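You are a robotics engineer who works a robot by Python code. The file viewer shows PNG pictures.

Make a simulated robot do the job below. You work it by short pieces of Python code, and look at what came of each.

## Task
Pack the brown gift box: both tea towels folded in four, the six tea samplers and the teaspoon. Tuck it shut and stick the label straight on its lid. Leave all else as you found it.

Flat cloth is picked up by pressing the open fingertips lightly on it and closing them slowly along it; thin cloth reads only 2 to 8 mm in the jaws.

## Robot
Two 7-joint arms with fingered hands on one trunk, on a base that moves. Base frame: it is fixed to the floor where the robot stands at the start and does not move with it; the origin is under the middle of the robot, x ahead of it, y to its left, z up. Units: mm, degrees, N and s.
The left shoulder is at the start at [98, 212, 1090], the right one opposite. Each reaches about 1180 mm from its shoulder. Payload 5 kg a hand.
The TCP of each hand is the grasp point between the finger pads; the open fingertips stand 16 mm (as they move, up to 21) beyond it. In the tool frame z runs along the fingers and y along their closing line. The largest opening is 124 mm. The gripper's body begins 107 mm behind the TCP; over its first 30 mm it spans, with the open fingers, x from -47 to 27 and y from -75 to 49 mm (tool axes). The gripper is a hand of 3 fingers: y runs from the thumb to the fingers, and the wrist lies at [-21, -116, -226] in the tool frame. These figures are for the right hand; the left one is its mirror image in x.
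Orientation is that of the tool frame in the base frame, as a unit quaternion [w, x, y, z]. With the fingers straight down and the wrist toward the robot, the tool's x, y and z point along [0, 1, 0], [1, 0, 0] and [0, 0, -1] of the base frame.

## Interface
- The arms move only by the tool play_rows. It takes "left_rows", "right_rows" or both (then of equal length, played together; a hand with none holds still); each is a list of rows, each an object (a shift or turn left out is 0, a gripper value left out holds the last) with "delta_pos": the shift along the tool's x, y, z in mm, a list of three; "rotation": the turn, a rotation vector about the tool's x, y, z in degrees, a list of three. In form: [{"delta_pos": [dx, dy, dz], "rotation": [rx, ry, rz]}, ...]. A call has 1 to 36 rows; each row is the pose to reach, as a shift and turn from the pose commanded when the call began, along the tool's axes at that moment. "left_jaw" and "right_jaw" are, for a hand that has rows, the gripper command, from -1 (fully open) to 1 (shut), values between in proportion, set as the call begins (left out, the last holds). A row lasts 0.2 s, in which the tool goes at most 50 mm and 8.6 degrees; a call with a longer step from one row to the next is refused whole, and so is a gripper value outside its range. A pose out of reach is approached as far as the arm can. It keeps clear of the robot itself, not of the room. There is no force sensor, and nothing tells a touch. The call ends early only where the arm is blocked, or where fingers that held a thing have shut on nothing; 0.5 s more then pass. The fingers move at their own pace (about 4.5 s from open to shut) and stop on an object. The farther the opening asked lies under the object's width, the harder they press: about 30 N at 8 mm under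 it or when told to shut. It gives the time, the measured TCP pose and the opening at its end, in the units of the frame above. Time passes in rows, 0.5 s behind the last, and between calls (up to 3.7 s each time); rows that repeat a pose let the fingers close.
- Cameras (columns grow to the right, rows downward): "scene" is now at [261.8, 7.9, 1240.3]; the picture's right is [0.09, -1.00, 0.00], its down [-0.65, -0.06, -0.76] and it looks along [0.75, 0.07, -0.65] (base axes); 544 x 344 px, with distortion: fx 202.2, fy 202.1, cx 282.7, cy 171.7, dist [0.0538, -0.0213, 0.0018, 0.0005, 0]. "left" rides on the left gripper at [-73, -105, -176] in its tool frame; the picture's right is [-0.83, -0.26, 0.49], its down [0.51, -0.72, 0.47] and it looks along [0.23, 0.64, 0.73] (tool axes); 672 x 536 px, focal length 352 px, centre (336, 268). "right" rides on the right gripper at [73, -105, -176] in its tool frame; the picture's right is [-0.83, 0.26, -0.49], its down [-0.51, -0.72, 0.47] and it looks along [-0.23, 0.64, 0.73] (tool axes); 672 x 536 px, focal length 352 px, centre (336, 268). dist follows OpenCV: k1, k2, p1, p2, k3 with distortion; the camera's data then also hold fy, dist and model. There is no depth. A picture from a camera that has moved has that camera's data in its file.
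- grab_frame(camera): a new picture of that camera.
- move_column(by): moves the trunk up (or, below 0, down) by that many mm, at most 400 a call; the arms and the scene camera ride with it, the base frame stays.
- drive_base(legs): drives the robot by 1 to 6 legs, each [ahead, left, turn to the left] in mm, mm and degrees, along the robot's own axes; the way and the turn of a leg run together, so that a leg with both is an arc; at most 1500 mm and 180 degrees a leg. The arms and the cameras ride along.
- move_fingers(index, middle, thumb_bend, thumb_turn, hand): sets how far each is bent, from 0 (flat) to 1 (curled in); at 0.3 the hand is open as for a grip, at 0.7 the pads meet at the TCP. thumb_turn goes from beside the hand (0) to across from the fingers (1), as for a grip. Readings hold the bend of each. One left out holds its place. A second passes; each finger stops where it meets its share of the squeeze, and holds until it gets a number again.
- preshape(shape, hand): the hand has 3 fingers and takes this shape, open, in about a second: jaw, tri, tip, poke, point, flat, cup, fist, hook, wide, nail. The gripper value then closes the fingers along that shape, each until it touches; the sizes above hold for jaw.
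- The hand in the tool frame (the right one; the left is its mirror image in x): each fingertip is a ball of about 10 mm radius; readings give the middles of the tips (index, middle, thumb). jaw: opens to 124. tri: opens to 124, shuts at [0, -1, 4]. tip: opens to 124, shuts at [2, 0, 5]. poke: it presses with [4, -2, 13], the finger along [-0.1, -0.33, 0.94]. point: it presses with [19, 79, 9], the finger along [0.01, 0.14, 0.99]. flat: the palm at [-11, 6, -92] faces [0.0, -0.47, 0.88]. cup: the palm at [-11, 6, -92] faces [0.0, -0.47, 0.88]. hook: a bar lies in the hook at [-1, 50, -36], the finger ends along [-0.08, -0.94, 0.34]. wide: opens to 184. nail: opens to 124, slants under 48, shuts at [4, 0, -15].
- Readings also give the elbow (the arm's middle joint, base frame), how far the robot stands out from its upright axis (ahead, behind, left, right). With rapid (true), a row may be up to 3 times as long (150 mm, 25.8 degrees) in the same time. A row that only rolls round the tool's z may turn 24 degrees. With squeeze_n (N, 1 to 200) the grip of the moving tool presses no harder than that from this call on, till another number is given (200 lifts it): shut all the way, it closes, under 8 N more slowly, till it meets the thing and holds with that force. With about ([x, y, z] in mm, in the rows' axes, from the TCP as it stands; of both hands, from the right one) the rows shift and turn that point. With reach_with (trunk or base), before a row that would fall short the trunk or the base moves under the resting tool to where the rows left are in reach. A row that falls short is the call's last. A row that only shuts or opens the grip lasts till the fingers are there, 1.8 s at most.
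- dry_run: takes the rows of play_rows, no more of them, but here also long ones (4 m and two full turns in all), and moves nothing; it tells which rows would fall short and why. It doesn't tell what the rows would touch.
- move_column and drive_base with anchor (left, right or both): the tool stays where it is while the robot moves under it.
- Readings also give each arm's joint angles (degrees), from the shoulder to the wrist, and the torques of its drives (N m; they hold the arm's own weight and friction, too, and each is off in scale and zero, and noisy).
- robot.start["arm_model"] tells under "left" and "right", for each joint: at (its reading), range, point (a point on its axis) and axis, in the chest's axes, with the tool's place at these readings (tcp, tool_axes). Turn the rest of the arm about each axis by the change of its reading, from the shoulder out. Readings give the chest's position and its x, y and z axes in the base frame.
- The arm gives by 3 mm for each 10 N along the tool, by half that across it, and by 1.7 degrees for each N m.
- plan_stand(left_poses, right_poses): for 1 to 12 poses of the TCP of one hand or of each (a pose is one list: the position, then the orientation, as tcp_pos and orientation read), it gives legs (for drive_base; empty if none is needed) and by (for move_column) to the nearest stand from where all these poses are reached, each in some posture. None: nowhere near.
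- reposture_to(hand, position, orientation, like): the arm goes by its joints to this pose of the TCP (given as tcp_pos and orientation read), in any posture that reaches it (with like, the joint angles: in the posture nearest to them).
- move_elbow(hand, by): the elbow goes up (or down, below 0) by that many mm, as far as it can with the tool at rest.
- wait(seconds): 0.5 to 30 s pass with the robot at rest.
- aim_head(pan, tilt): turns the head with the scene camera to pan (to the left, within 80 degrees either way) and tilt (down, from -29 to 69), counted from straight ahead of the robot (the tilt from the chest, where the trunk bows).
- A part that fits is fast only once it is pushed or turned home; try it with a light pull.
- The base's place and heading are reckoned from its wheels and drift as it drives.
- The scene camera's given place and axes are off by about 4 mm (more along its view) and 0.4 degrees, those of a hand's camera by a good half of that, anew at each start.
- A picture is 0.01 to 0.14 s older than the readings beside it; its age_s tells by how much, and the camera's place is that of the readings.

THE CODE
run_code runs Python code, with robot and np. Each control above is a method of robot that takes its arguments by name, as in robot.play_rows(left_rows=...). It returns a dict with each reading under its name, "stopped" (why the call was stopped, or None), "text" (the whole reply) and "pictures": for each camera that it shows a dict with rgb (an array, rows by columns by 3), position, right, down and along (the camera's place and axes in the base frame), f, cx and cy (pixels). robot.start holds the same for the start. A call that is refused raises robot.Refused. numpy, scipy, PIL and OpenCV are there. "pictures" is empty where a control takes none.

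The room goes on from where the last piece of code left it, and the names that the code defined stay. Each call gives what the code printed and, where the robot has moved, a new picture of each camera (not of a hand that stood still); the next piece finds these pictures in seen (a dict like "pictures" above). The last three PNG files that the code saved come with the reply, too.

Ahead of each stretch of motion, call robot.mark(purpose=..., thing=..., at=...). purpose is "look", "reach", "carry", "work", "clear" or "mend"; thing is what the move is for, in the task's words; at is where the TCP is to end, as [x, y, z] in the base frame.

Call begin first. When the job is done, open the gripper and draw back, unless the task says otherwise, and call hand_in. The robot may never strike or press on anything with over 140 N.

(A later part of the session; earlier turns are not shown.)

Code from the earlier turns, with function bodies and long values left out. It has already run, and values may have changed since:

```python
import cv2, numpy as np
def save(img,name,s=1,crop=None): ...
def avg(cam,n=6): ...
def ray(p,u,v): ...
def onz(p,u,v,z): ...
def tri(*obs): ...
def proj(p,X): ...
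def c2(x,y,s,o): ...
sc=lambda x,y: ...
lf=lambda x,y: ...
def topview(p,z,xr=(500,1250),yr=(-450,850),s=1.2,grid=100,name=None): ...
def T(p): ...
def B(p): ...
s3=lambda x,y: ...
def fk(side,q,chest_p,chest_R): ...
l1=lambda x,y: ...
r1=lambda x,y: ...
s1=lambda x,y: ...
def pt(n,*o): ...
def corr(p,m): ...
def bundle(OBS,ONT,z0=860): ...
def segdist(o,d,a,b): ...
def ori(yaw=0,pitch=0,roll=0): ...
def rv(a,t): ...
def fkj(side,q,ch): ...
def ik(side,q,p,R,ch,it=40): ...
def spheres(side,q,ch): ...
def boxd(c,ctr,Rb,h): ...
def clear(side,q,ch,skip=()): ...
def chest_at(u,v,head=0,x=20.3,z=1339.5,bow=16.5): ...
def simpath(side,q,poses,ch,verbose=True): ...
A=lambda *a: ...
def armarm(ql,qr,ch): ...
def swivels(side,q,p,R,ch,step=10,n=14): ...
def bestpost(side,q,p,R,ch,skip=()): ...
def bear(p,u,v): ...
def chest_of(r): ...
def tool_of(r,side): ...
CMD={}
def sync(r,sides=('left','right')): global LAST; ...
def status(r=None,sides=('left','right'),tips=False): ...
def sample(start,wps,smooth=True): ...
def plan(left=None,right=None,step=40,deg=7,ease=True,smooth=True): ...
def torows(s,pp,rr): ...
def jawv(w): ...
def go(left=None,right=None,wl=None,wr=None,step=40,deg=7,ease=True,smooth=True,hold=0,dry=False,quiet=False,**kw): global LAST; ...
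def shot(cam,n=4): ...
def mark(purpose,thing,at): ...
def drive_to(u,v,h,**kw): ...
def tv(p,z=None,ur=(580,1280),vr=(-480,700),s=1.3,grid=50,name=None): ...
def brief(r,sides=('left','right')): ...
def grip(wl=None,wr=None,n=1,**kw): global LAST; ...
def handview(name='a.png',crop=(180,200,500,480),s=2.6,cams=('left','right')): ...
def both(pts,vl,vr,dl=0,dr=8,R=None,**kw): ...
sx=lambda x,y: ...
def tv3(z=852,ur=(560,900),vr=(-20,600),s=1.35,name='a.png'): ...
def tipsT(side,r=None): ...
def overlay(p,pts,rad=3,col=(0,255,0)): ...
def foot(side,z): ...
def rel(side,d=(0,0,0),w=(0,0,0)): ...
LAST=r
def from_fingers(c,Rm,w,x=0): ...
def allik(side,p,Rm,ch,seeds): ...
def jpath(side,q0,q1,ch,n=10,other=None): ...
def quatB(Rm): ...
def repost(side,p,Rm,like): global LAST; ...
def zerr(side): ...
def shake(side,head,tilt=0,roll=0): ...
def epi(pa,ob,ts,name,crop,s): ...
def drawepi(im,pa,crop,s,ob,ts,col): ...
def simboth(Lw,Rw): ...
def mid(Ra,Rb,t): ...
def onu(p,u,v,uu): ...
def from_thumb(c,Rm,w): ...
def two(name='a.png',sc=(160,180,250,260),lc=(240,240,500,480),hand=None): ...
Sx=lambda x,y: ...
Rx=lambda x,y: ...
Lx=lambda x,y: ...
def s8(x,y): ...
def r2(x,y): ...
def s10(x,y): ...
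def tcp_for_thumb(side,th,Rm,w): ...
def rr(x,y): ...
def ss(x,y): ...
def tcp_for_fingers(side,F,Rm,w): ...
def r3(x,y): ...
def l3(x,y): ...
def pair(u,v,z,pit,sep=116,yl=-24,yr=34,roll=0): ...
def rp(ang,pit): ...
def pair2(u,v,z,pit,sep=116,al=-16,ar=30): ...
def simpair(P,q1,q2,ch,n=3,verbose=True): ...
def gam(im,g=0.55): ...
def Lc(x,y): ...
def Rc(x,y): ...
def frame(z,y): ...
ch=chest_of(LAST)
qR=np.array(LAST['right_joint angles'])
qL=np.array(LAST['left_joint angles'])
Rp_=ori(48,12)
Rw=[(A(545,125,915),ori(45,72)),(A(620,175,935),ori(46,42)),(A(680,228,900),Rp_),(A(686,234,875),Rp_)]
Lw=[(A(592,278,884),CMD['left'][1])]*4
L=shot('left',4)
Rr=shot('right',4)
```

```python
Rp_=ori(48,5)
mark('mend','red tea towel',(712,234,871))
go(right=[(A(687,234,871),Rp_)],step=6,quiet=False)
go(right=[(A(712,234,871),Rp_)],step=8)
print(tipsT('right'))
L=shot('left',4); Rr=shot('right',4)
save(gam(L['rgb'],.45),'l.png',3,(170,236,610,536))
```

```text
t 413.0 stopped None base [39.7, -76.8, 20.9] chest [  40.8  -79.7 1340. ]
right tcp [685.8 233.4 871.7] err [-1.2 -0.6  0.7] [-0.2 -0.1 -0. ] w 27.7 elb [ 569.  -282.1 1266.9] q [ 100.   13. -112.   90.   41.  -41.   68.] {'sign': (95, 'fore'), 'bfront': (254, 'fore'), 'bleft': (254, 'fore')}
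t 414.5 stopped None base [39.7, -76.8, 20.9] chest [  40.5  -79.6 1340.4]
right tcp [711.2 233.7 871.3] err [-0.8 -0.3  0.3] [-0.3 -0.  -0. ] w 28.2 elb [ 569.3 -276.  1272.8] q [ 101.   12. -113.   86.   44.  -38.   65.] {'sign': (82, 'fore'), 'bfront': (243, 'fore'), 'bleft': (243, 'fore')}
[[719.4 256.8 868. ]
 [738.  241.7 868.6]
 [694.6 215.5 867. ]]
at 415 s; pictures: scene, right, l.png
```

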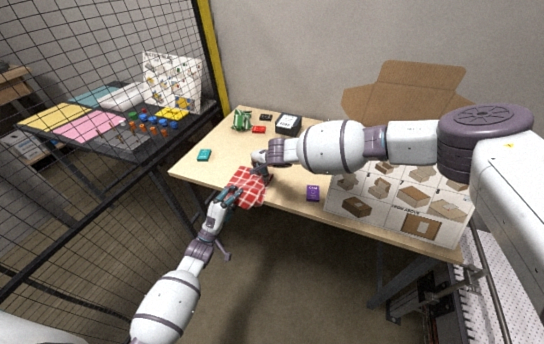

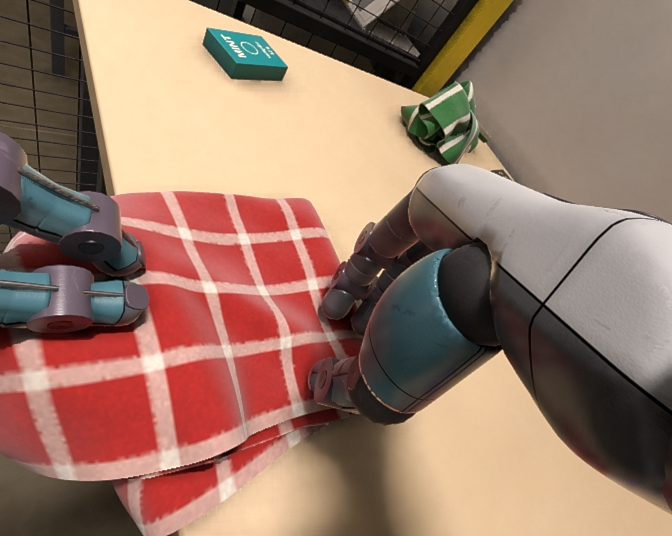

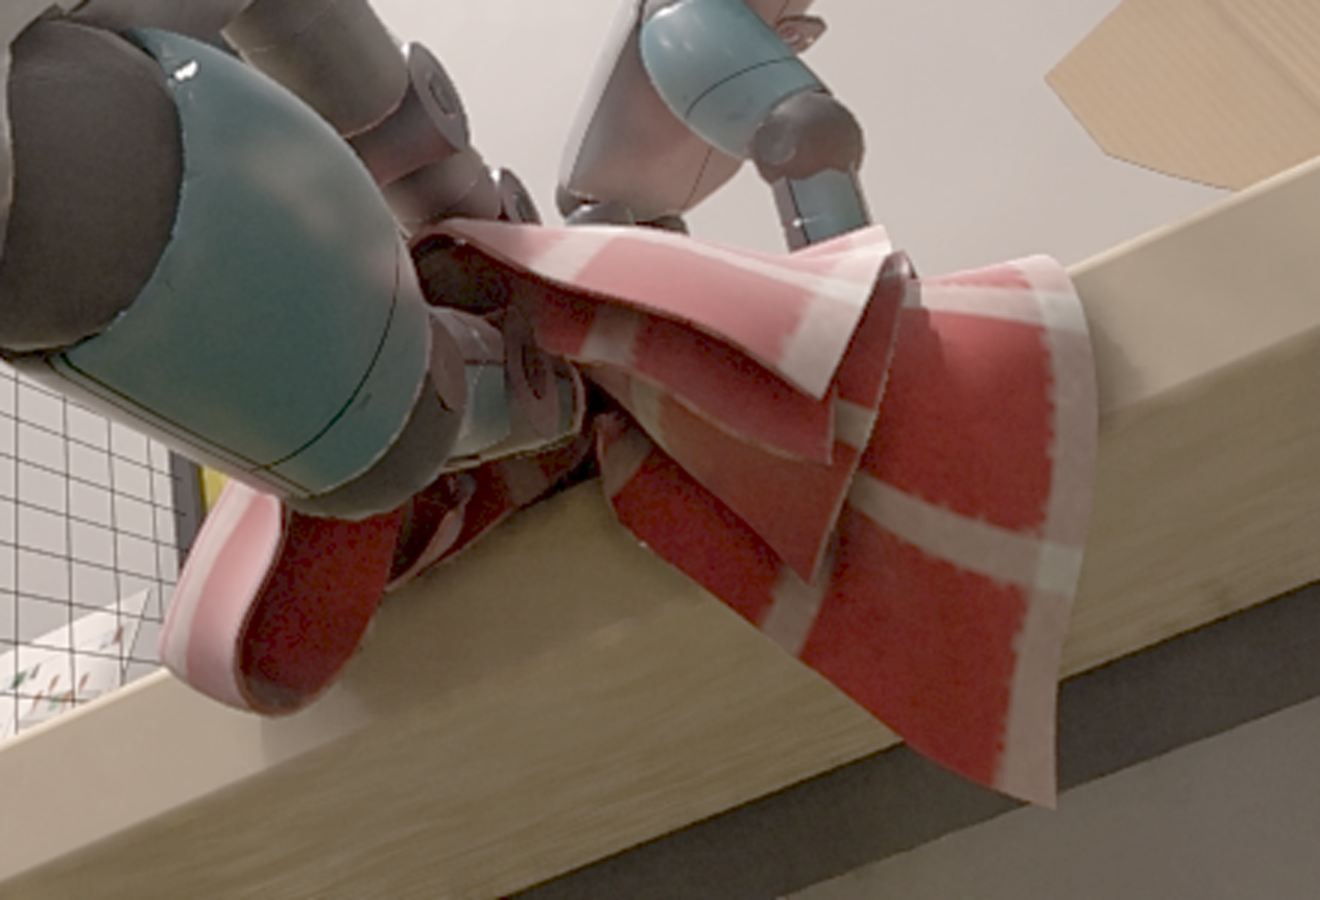

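```python
Rl=ori(-8,84)
mark('mend','red tea towel',(576,279,898))
go(left=[(A(588,278,894),Rl),(A(576,279,898),Rl)],wl=20,step=4,ease=False,hold=1)
print(tipsT('left'))
L=shot('left',4); Rr=shot('right',4)
save(gam(L['rgb'],.45),'l.png',3,(170,236,610,536))
```

```text
t 416.6 stopped None base [39.7, -76.8, 20.9] chest [  40.6  -79.6 1340.3]
left tcp [575.9 278.5 898.2] err [-0.1 -0.5  0.2] [-0.2  0.1 -0.3] w 23.4 elb [-86.3 267.4 887.9] q [  1.  18.   1. 100.  -3.  40.  24.] {'fence': (338, 'fore'), 'sign': (342, 'thumb'), 'disp': (495, 'knuckle')}
[[581.  269.6 918. ]
 [584.9 292.4 916.6]
 [576.6 278.4 876.2]]
at 417 s; pictures: scene, left, l.png
```

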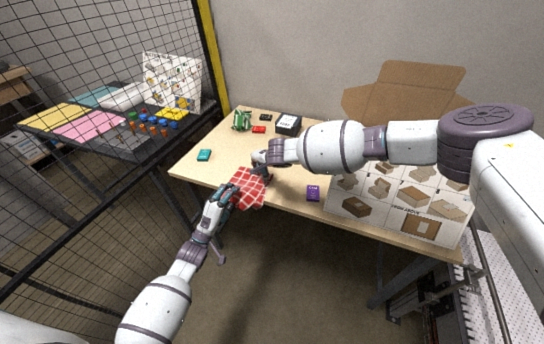

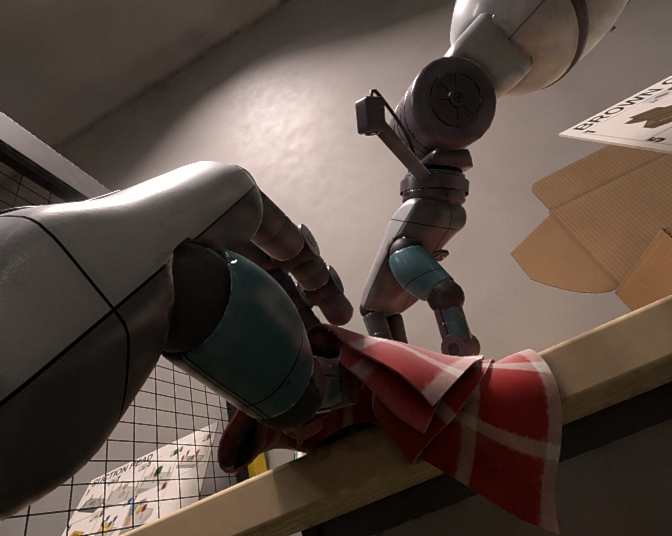

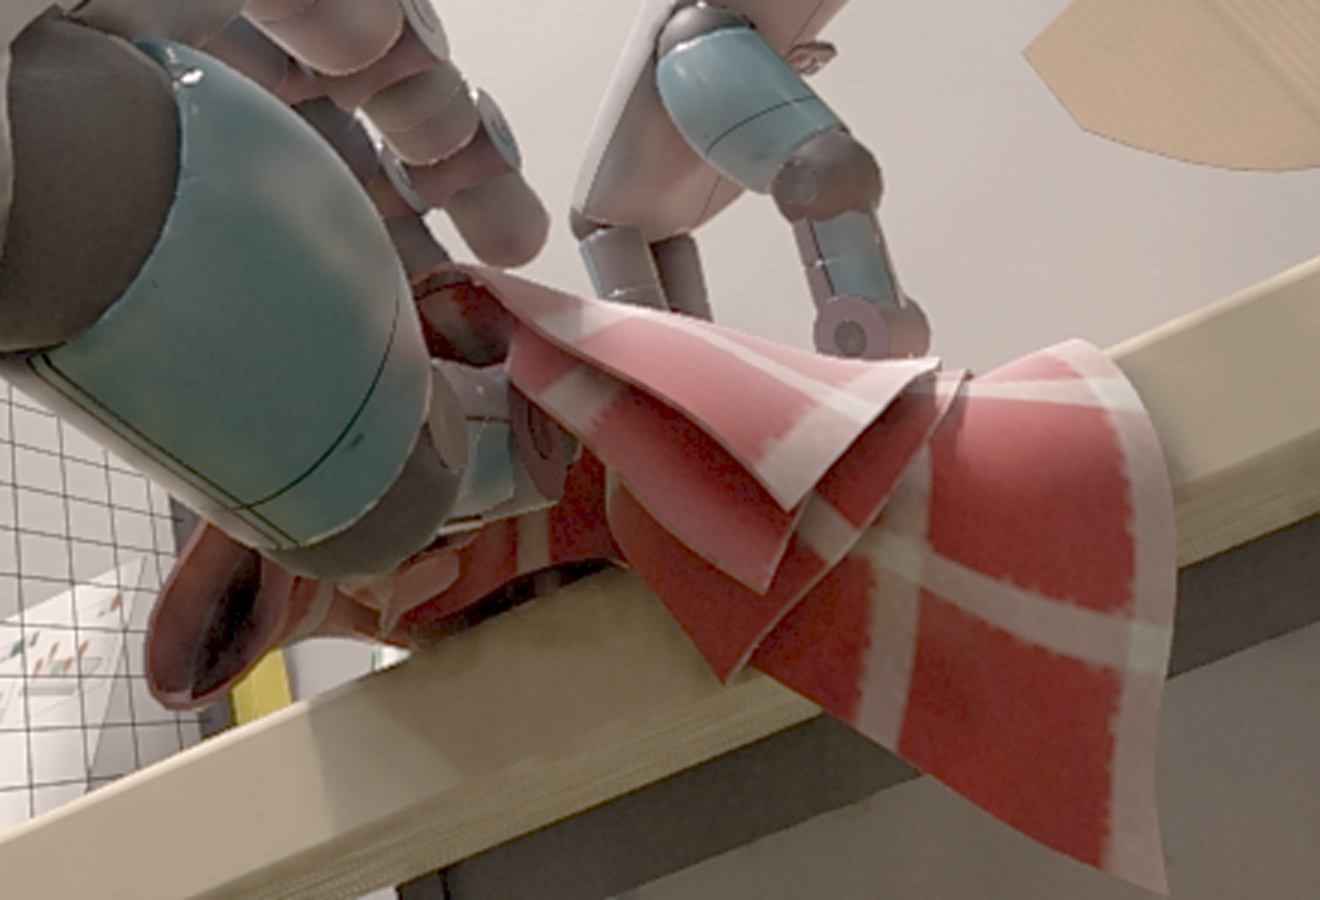

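```python
go(left=[(A(560,281,902),Rl)],step=6)
print(tipsT('left'))
L=shot('left',4); Rr=shot('right',4)
save(gam(L['rgb'],.45),'l.png',3,(170,236,610,536)); save(Rr['rgb'],'r.png',2.5,(0,150,420,536))
```

```text
t 417.8 stopped None base [39.7, -76.8, 20.9] chest [  40.5  -79.7 1340.4]
left tcp [559.8 281.3 902.7] err [-0.2  0.3  0.7] [-0.2  0.1 -0.3] w 23.4 elb [-101.4  269.6  893. ] q [ -1.  19.   2. 102.  -2.  40.  24.] {'fence': (335, 'fore'), 'sign': (352, 'thumb'), 'disp': (512, 'knuckle')}
[[564.9 272.5 922.5]
 [568.8 295.2 921.1]
 [560.6 281.3 880.7]]
at 419 s; pictures: scene, left, l.png, r.png
```

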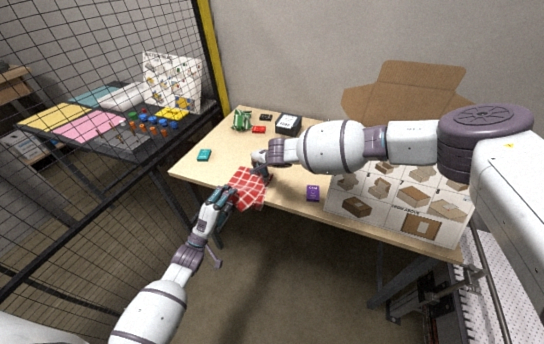

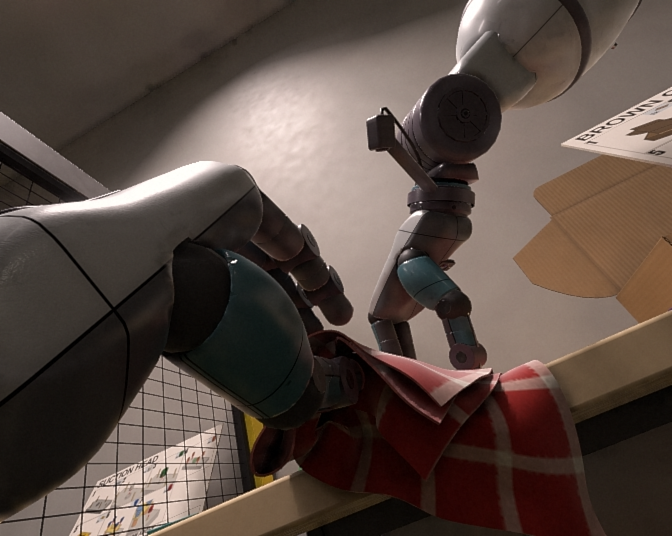

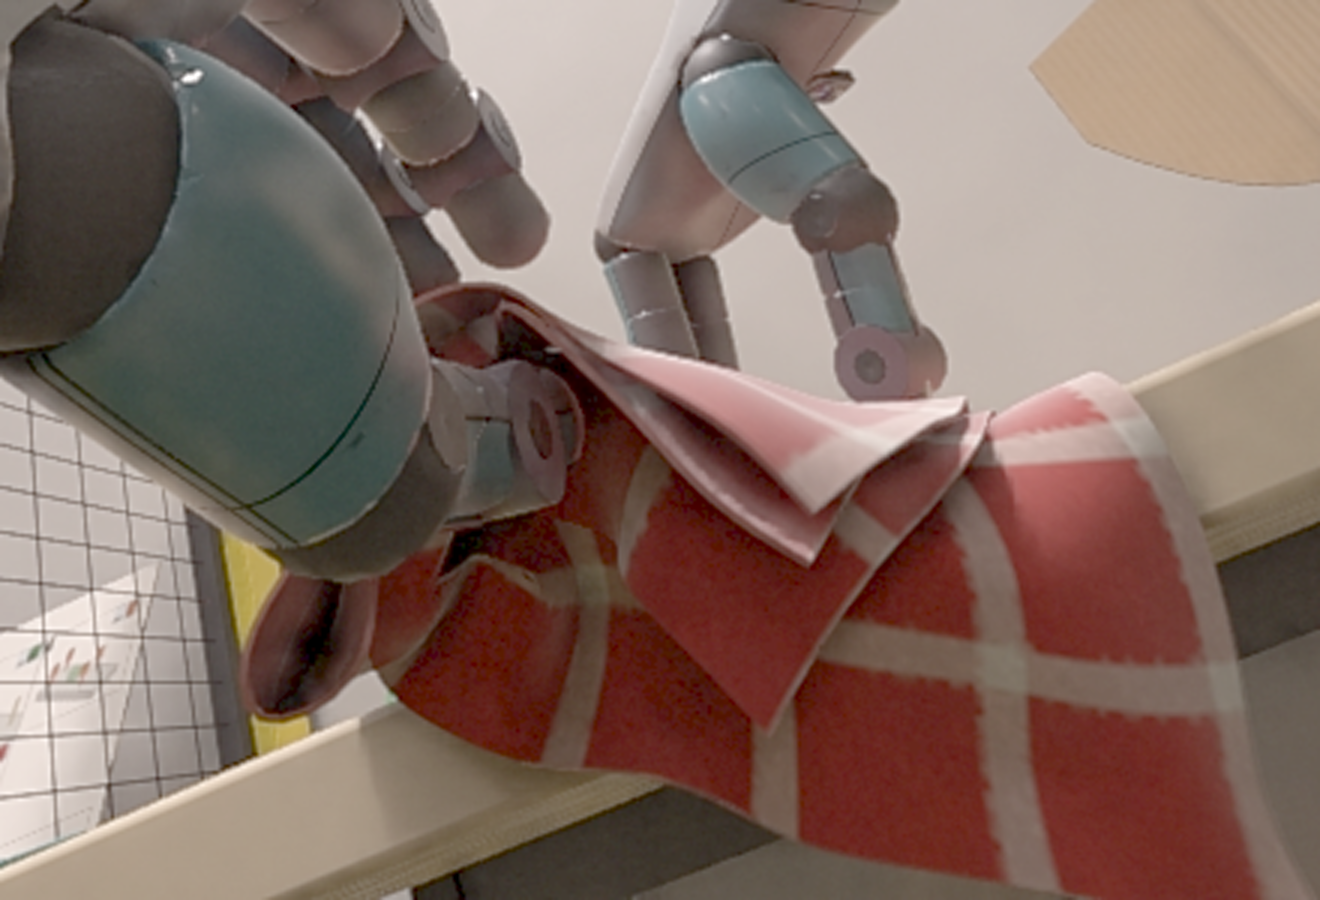

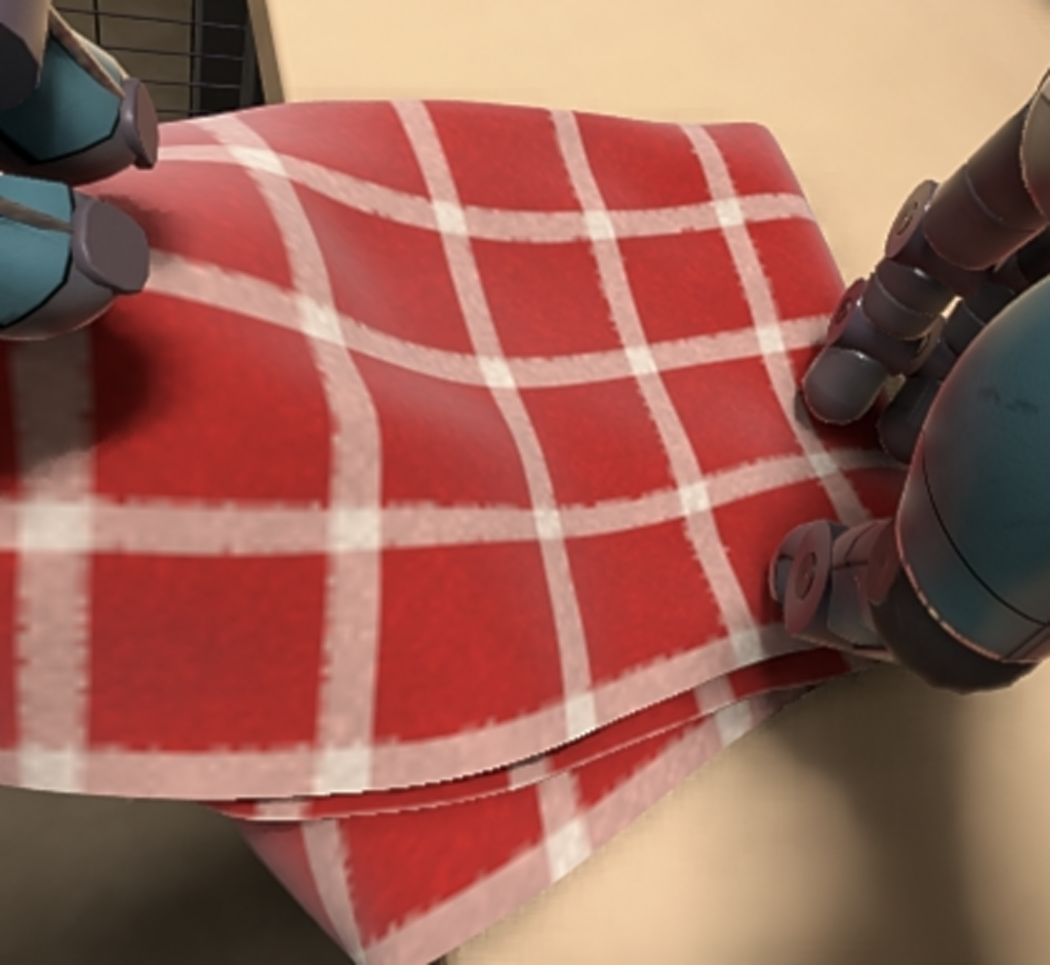

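```python
L=shot('left',10)
save(gam(L['rgb'],.42),'l.png',6.5,(240,310,440,510))
```

```text
at 419 s; pictures: l.png
```

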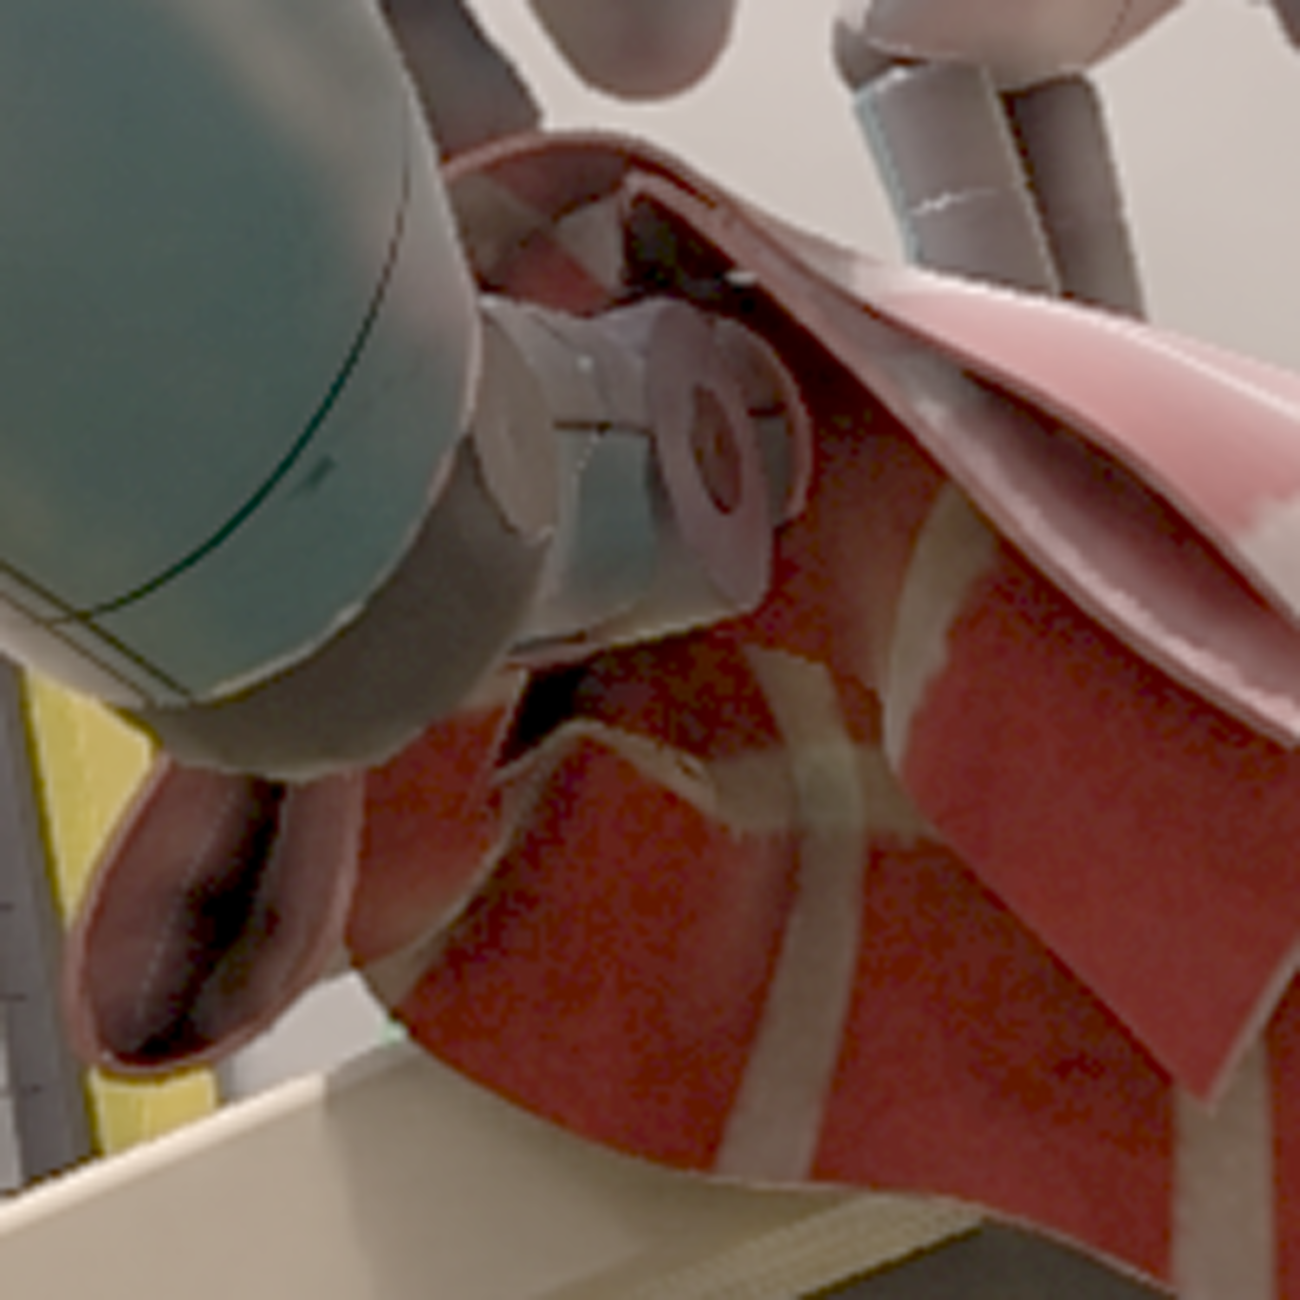

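```python
def Lz(x,y): return (L,240+x/6.5-.42,310+y/6.5-.42)
for nm,p in dict(L2hem=(750,640),L2hem_b=(850,680),L2s1=(895,760),crumple=(580,735),L1s3c1=(830,790),L1s3hem=(760,1175),s4hem=(390,990),L2corner=(1210,1105)).items():
    print(nm,[np.round(onu(*Lz(*p),uu)).tolist() for uu in (560,575,590,605)])
print(np.round(np.array(proj(L,B(tipsT('left')[2])))), np.round((np.array(proj(L,B(tipsT('left')[2]))).ravel()-[240,310])*6.5))
```

```text
L2hem [[560.0, 282.0, 865.0], [575.0, 286.0, 869.0], [590.0, 289.0, 872.0], [605.0, 293.0, 876.0]]
L2hem_b [[560.0, 275.0, 859.0], [575.0, 278.0, 862.0], [590.0, 281.0, 865.0], [605.0, 284.0, 868.0]]
L2s1 [[560.0, 274.0, 852.0], [575.0, 277.0, 855.0], [590.0, 280.0, 857.0], [605.0, 283.0, 860.0]]
crumple [[560.0, 298.0, 864.0], [575.0, 303.0, 867.0], [590.0, 308.0, 870.0], [605.0, 313.0, 874.0]]
L1s3c1 [[560.0, 280.0, 852.0], [575.0, 283.0, 855.0], [590.0, 287.0, 857.0], [605.0, 290.0, 860.0]]
L1s3hem [[560.0, 294.0, 830.0], [575.0, 299.0, 831.0], [590.0, 304.0, 831.0], [605.0, 308.0, 832.0]]
s4hem [[560.0, 320.0, 852.0], [575.0, 326.0, 854.0], [590.0, 333.0, 856.0], [605.0, 339.0, 859.0]]
L2corner [[560.0, 261.0, 823.0], [575.0, 263.0, 824.0], [590.0, 265.0, 824.0], [605.0, 267.0, 824.0]]
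[[347. 380.]] [696. 456.]
at 419 s; pictures: none, as the robot has not moved
```

```python
mark('mend','red tea towel',(585,275,935))
go(left=[(A(561,281,896),Rl)],wl=0,step=1.2,ease=False,hold=2)
Rw=[(A(700,222,905),ori(48,10)),(A(630,170,935),ori(46,42)),(A(548,130,905),ori(45,74)),(A(525,140,850),ori(44,88))]
Lw=[(A(563,281,900),Rl),(A(572,281,915),ori(-10,82)),(A(584,281,930),ori(-12,80)),(A(592,281,938),ori(-14,78))]
simboth(Lw,Rw)
go(left=Lw,right=Rw,wr=20,step=32,deg=7.5)
L=shot('left',5); Rr=shot('right',5); S=shot('scene',5)
a=tv(S,865,(520,860),(100,420),3,50,'a.png')
save(gam(L['rgb'],.45),'l.png',3,(170,236,610,536)); save(gam(Rr['rgb'],.45),'r.png',3.4,(20,200,360,510))
```

```text
t 420.8 stopped None base [39.7, -76.8, 20.9] chest [  40.6  -79.7 1340.4]
left tcp [560.2 280.7 896.8] err [-0.8 -0.3  0.8] [-0.2  0.1 -0.3] w 0.0 elb [-99.7 268.2 892. ] q [ -1.  19.   2. 101.  -2.  41.  24.] {'fence': (336, 'fore'), 'sign': (351, 'knuckle'), 'disp': (511, 'knuckle')}
left [563. 281. 900.] err 0 q [ -1.  19.   2. 101.  -2.  40.  24.] elb [-98. 268. 891.] {'table': (108, 'thumb'), 'fence': (336, 'fore'), 'sign': (350, 'thumb')}
right [700. 222. 905.] err 0 q [ 100.   17. -110.   94.   34.  -40.   71.] elb [ 569. -314. 1274.] {'sign': (98, 'fore'), 'table': (107, 'thumb'), 'bfront': (255, 'fore')}
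   gap (137, 'knuckle', 'cam') sep 149
left [572. 281. 915.] err 0 q [ -0.  21.   1. 103.  -2.  36.  26.] elb [-95. 290. 898.] {'table': (103, 'thumb'), 'fence': (323, 'fore'), 'sign': (350, 'thumb')}
right [630. 170. 935.] err 0 q [ 77.  32. -97. 114. -27. -49.  94.] elb [ 491. -448. 1121.] {'table': (98, 'thumb'), 'sign': (141, 'fore'), 'bfront': (310, 'fore')}
   gap (143, 'knuckle', 'knuckle') sep 127
left [584. 281. 930.] err 0 q [  1.  24.  -0. 105.  -2.  33.  29.] elb [-87. 314. 905.] {'table': (97, 'thumb'), 'fence': (308, 'fore'), 'sign': (350, 'thumb')}
right [548. 130. 905.] err 0 q [ 55.  34. -96. 107. -90. -60. 125.] elb [ 388. -477. 1007.] {'table': (104, 'thumb'), 'sign': (156, 'palm'), 'bfront': (382, 'knuckle')}
   gap (157, 'cam', 'cam') sep 157
left [592. 281. 938.] err 0 q [  2.  27.  -1. 105.  -2.  30.  31.] elb [-80. 337. 914.] {'table': (95, 'thumb'), 'fence': (294, 'fore'), 'sign': (352, 'thumb')}
right [525. 140. 850.] err 0 q [  50.   26.  -98.   90. -107.  -76.  137.] elb [ 365. -419.  962.] {'table': (108, 'knuckle'), 'sign': (171, 'palm'), 'bfront': (412, 'knuckle')}
   gap (141, 'cam', 'knuckle') sep 179
t 424.0 stopped None base [39.7, -76.7, 20.9] chest [  41.5  -79.2 1339.3]
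left tcp [591.3 281.4 938.4] err [-0.7  0.4  0.4] [ 0.1 -0.1 -0.2] w 0.0 elb [-81.1 338.8 914. ] q [  2.  28.  -2. 106.  -2.  30.  31.] {'fence': (292, 'fore'), 'sign': (353, 'thumb'), 'disp': (476, 'knuckle')}
right tcp [524.2 140.1 851.1] err [-0.8  0.1  1.1] [ 0.3 -0.1  0.4] w 20.6 elb [ 369.  -418.9  963. ] q [  51.   26.  -99.   90. -107.  -76.  137.] {'sign': (170, 'palm'), 'bfront': (412, 'knuckle'), 'bleft': (412, 'knuckle')}
at 425 s; pictures: scene, right, left, a.png, l.png, r.png
```

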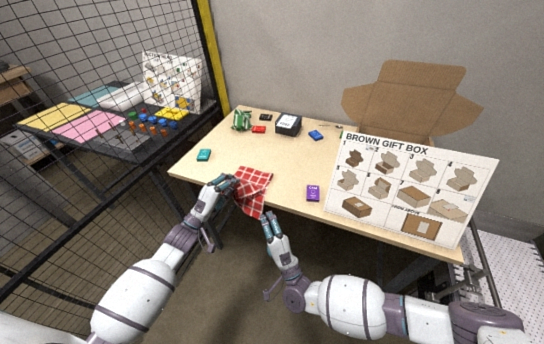

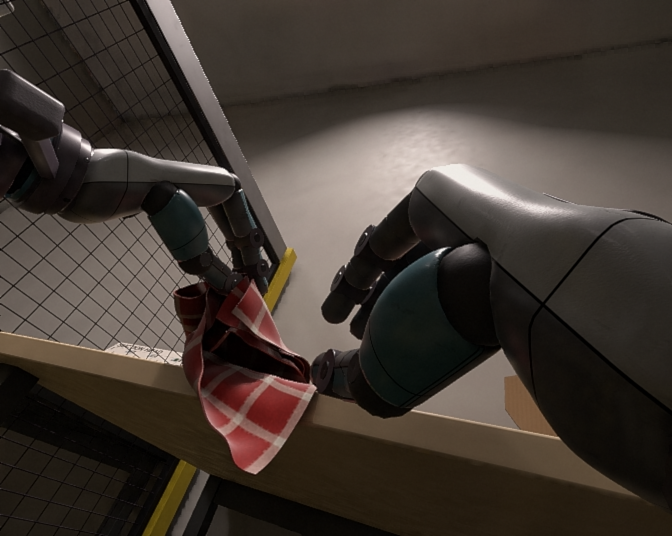

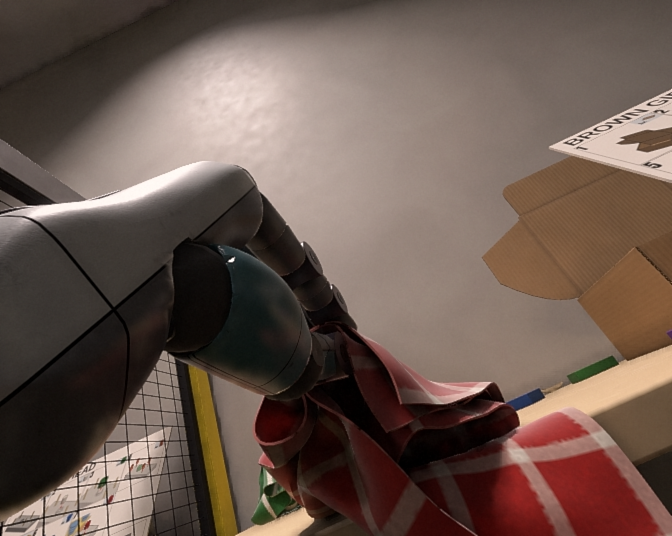

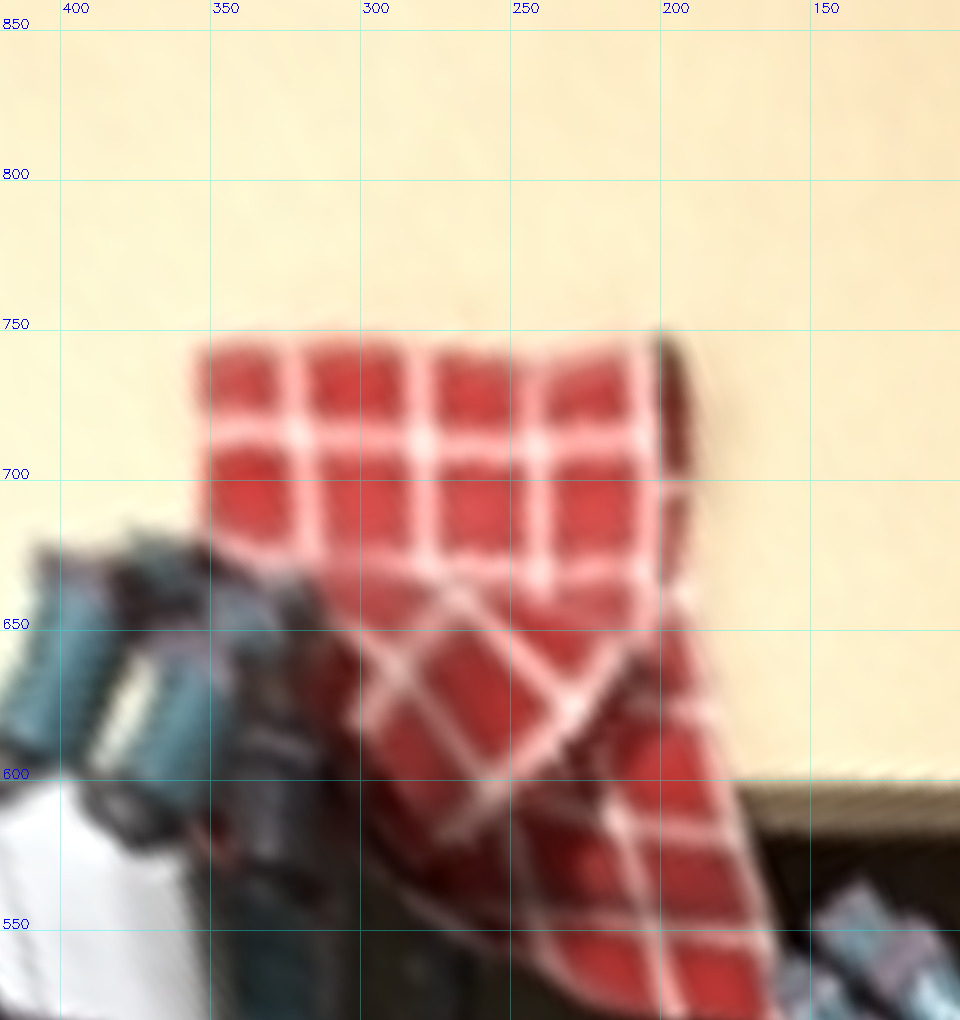

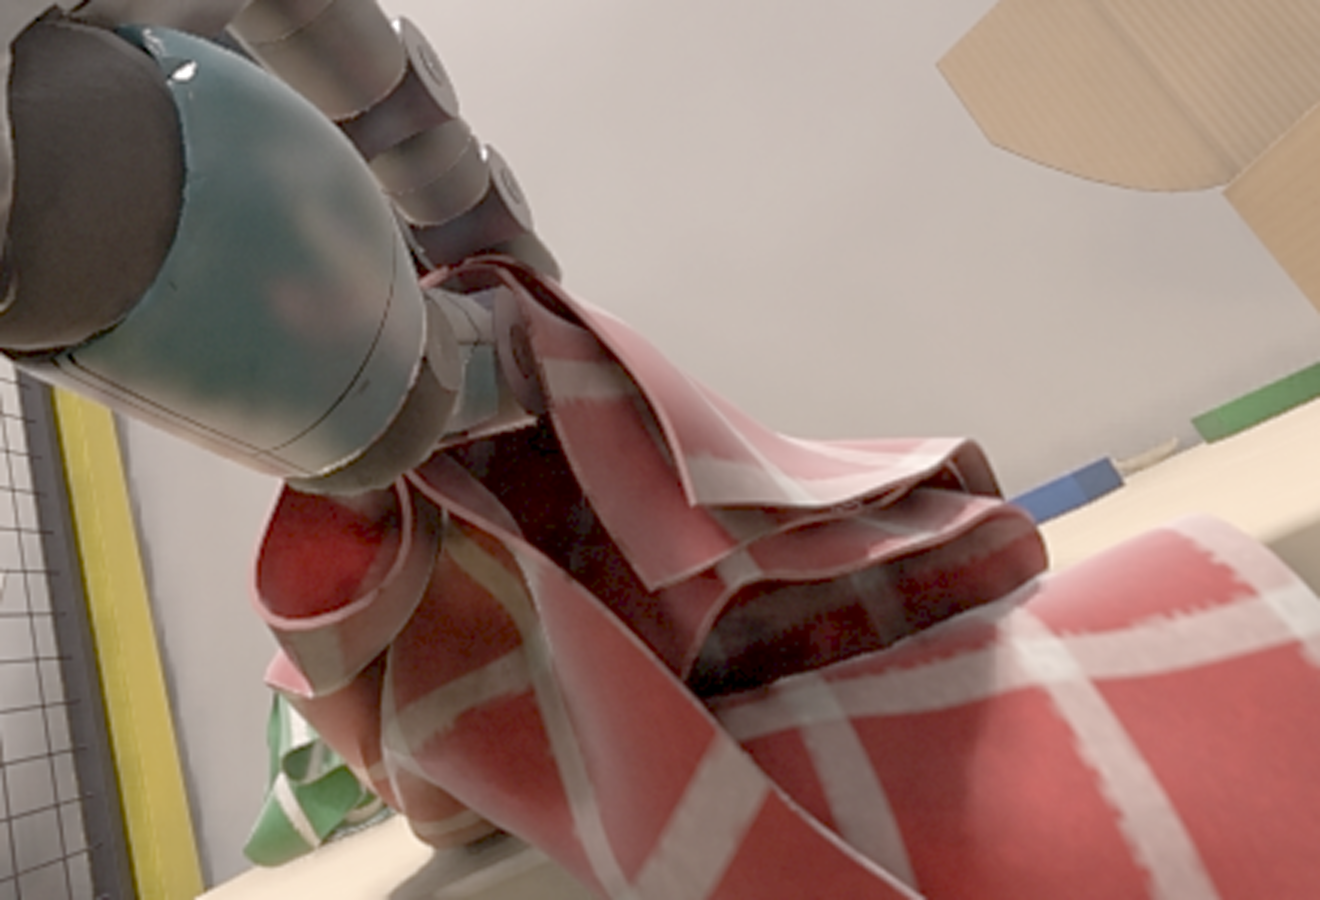

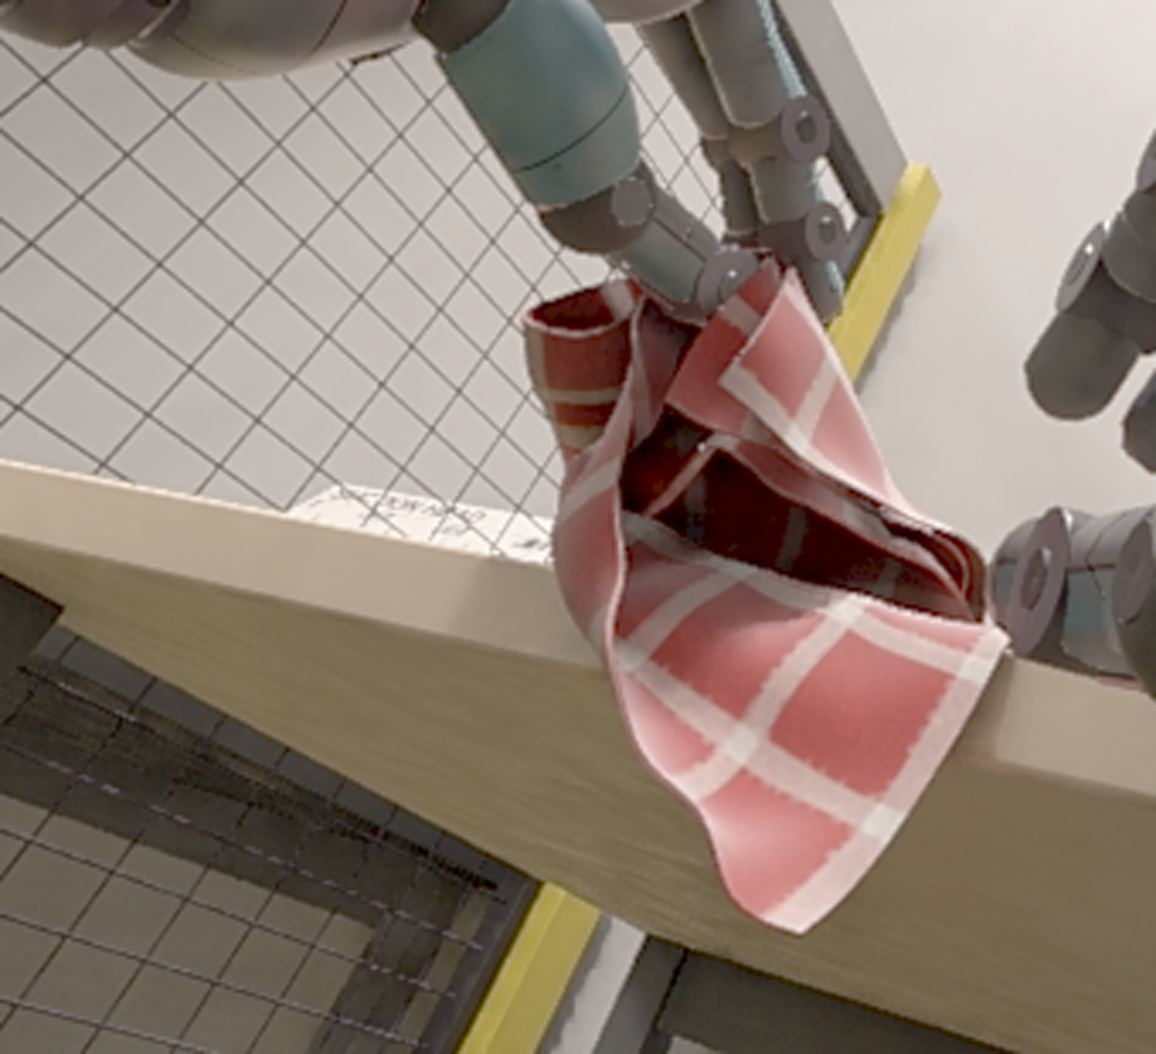

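```python
L=shot('left',8); Rr=shot('right',8)
def Lc(x,y): return (L,170+x/3-.33,236+y/3-.33)
def Rc(x,y): return (Rr,20+x/3.4-.35,200+y/3.4-.35)
pt('L4 corner',Lc(693,503),Rc(722,378))
pt('L4 edge c1',Lc(800,505),Rc(795,450))
pt('L3 corner',Lc(652,590),Rc(668,405))
pt('L3 edge c1',Lc(740,545),Rc(762,445))
pt('L2 apex',Lc(735,585),Rc(718,447))
pt('L2 tip',Lc(688,680),Rc(645,515))
pt('L2 edge c2',Lc(900,555),Rc(870,535))
pt('L1 s1 c2',Lc(1040,660),Rc(850,608))
pt('L1 s2 c2',Lc(810,695),Rc(738,570))
pt('L1 s3 hem',Lc(750,750),Rc(622,462))
print('L1 corner',np.round(onu(*Rc(800,930),590)),'L1 edge at table edge',np.round(onu(*Rc(1008,645),606)))
save(gam(L['rgb'],.4),'l.png',6.5,(290,330,530,490)); save(gam(Rr['rgb'],.4),'r.png',8,(165,265,325,400))
```

```text
L4 corner [562.7 260.4 888.9] [2.5, 2.5]
L4 edge c1 [583.9 244.6 883.3] [3.2, 3.2]
L3 corner [563.2 271.7 879.8] [3.2, 3.2]
L3 edge c1 [584.5 256.  882.6] [2.0, 2.0]
L2 apex [574.8 260.1 876.1] [3.3, 3.3]
L2 tip [583.9 275.7 862.4] [8.0, 8.0]
L2 edge c2 [609.1 229.2 872.5] [0.8, 0.8]
L1 s1 c2 [598.8 219.2 849.3] [2.3, 2.3]
L1 s2 c2 [602.3 256.7 856.2] [3.9, 3.9]
L1 s3 hem [554.8 267.2 857.5] [2.9, 2.9]
L1 corner [590. 197. 778.] L1 edge at table edge [606. 180. 848.]
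at 425 s; pictures: l.png, r.png
```

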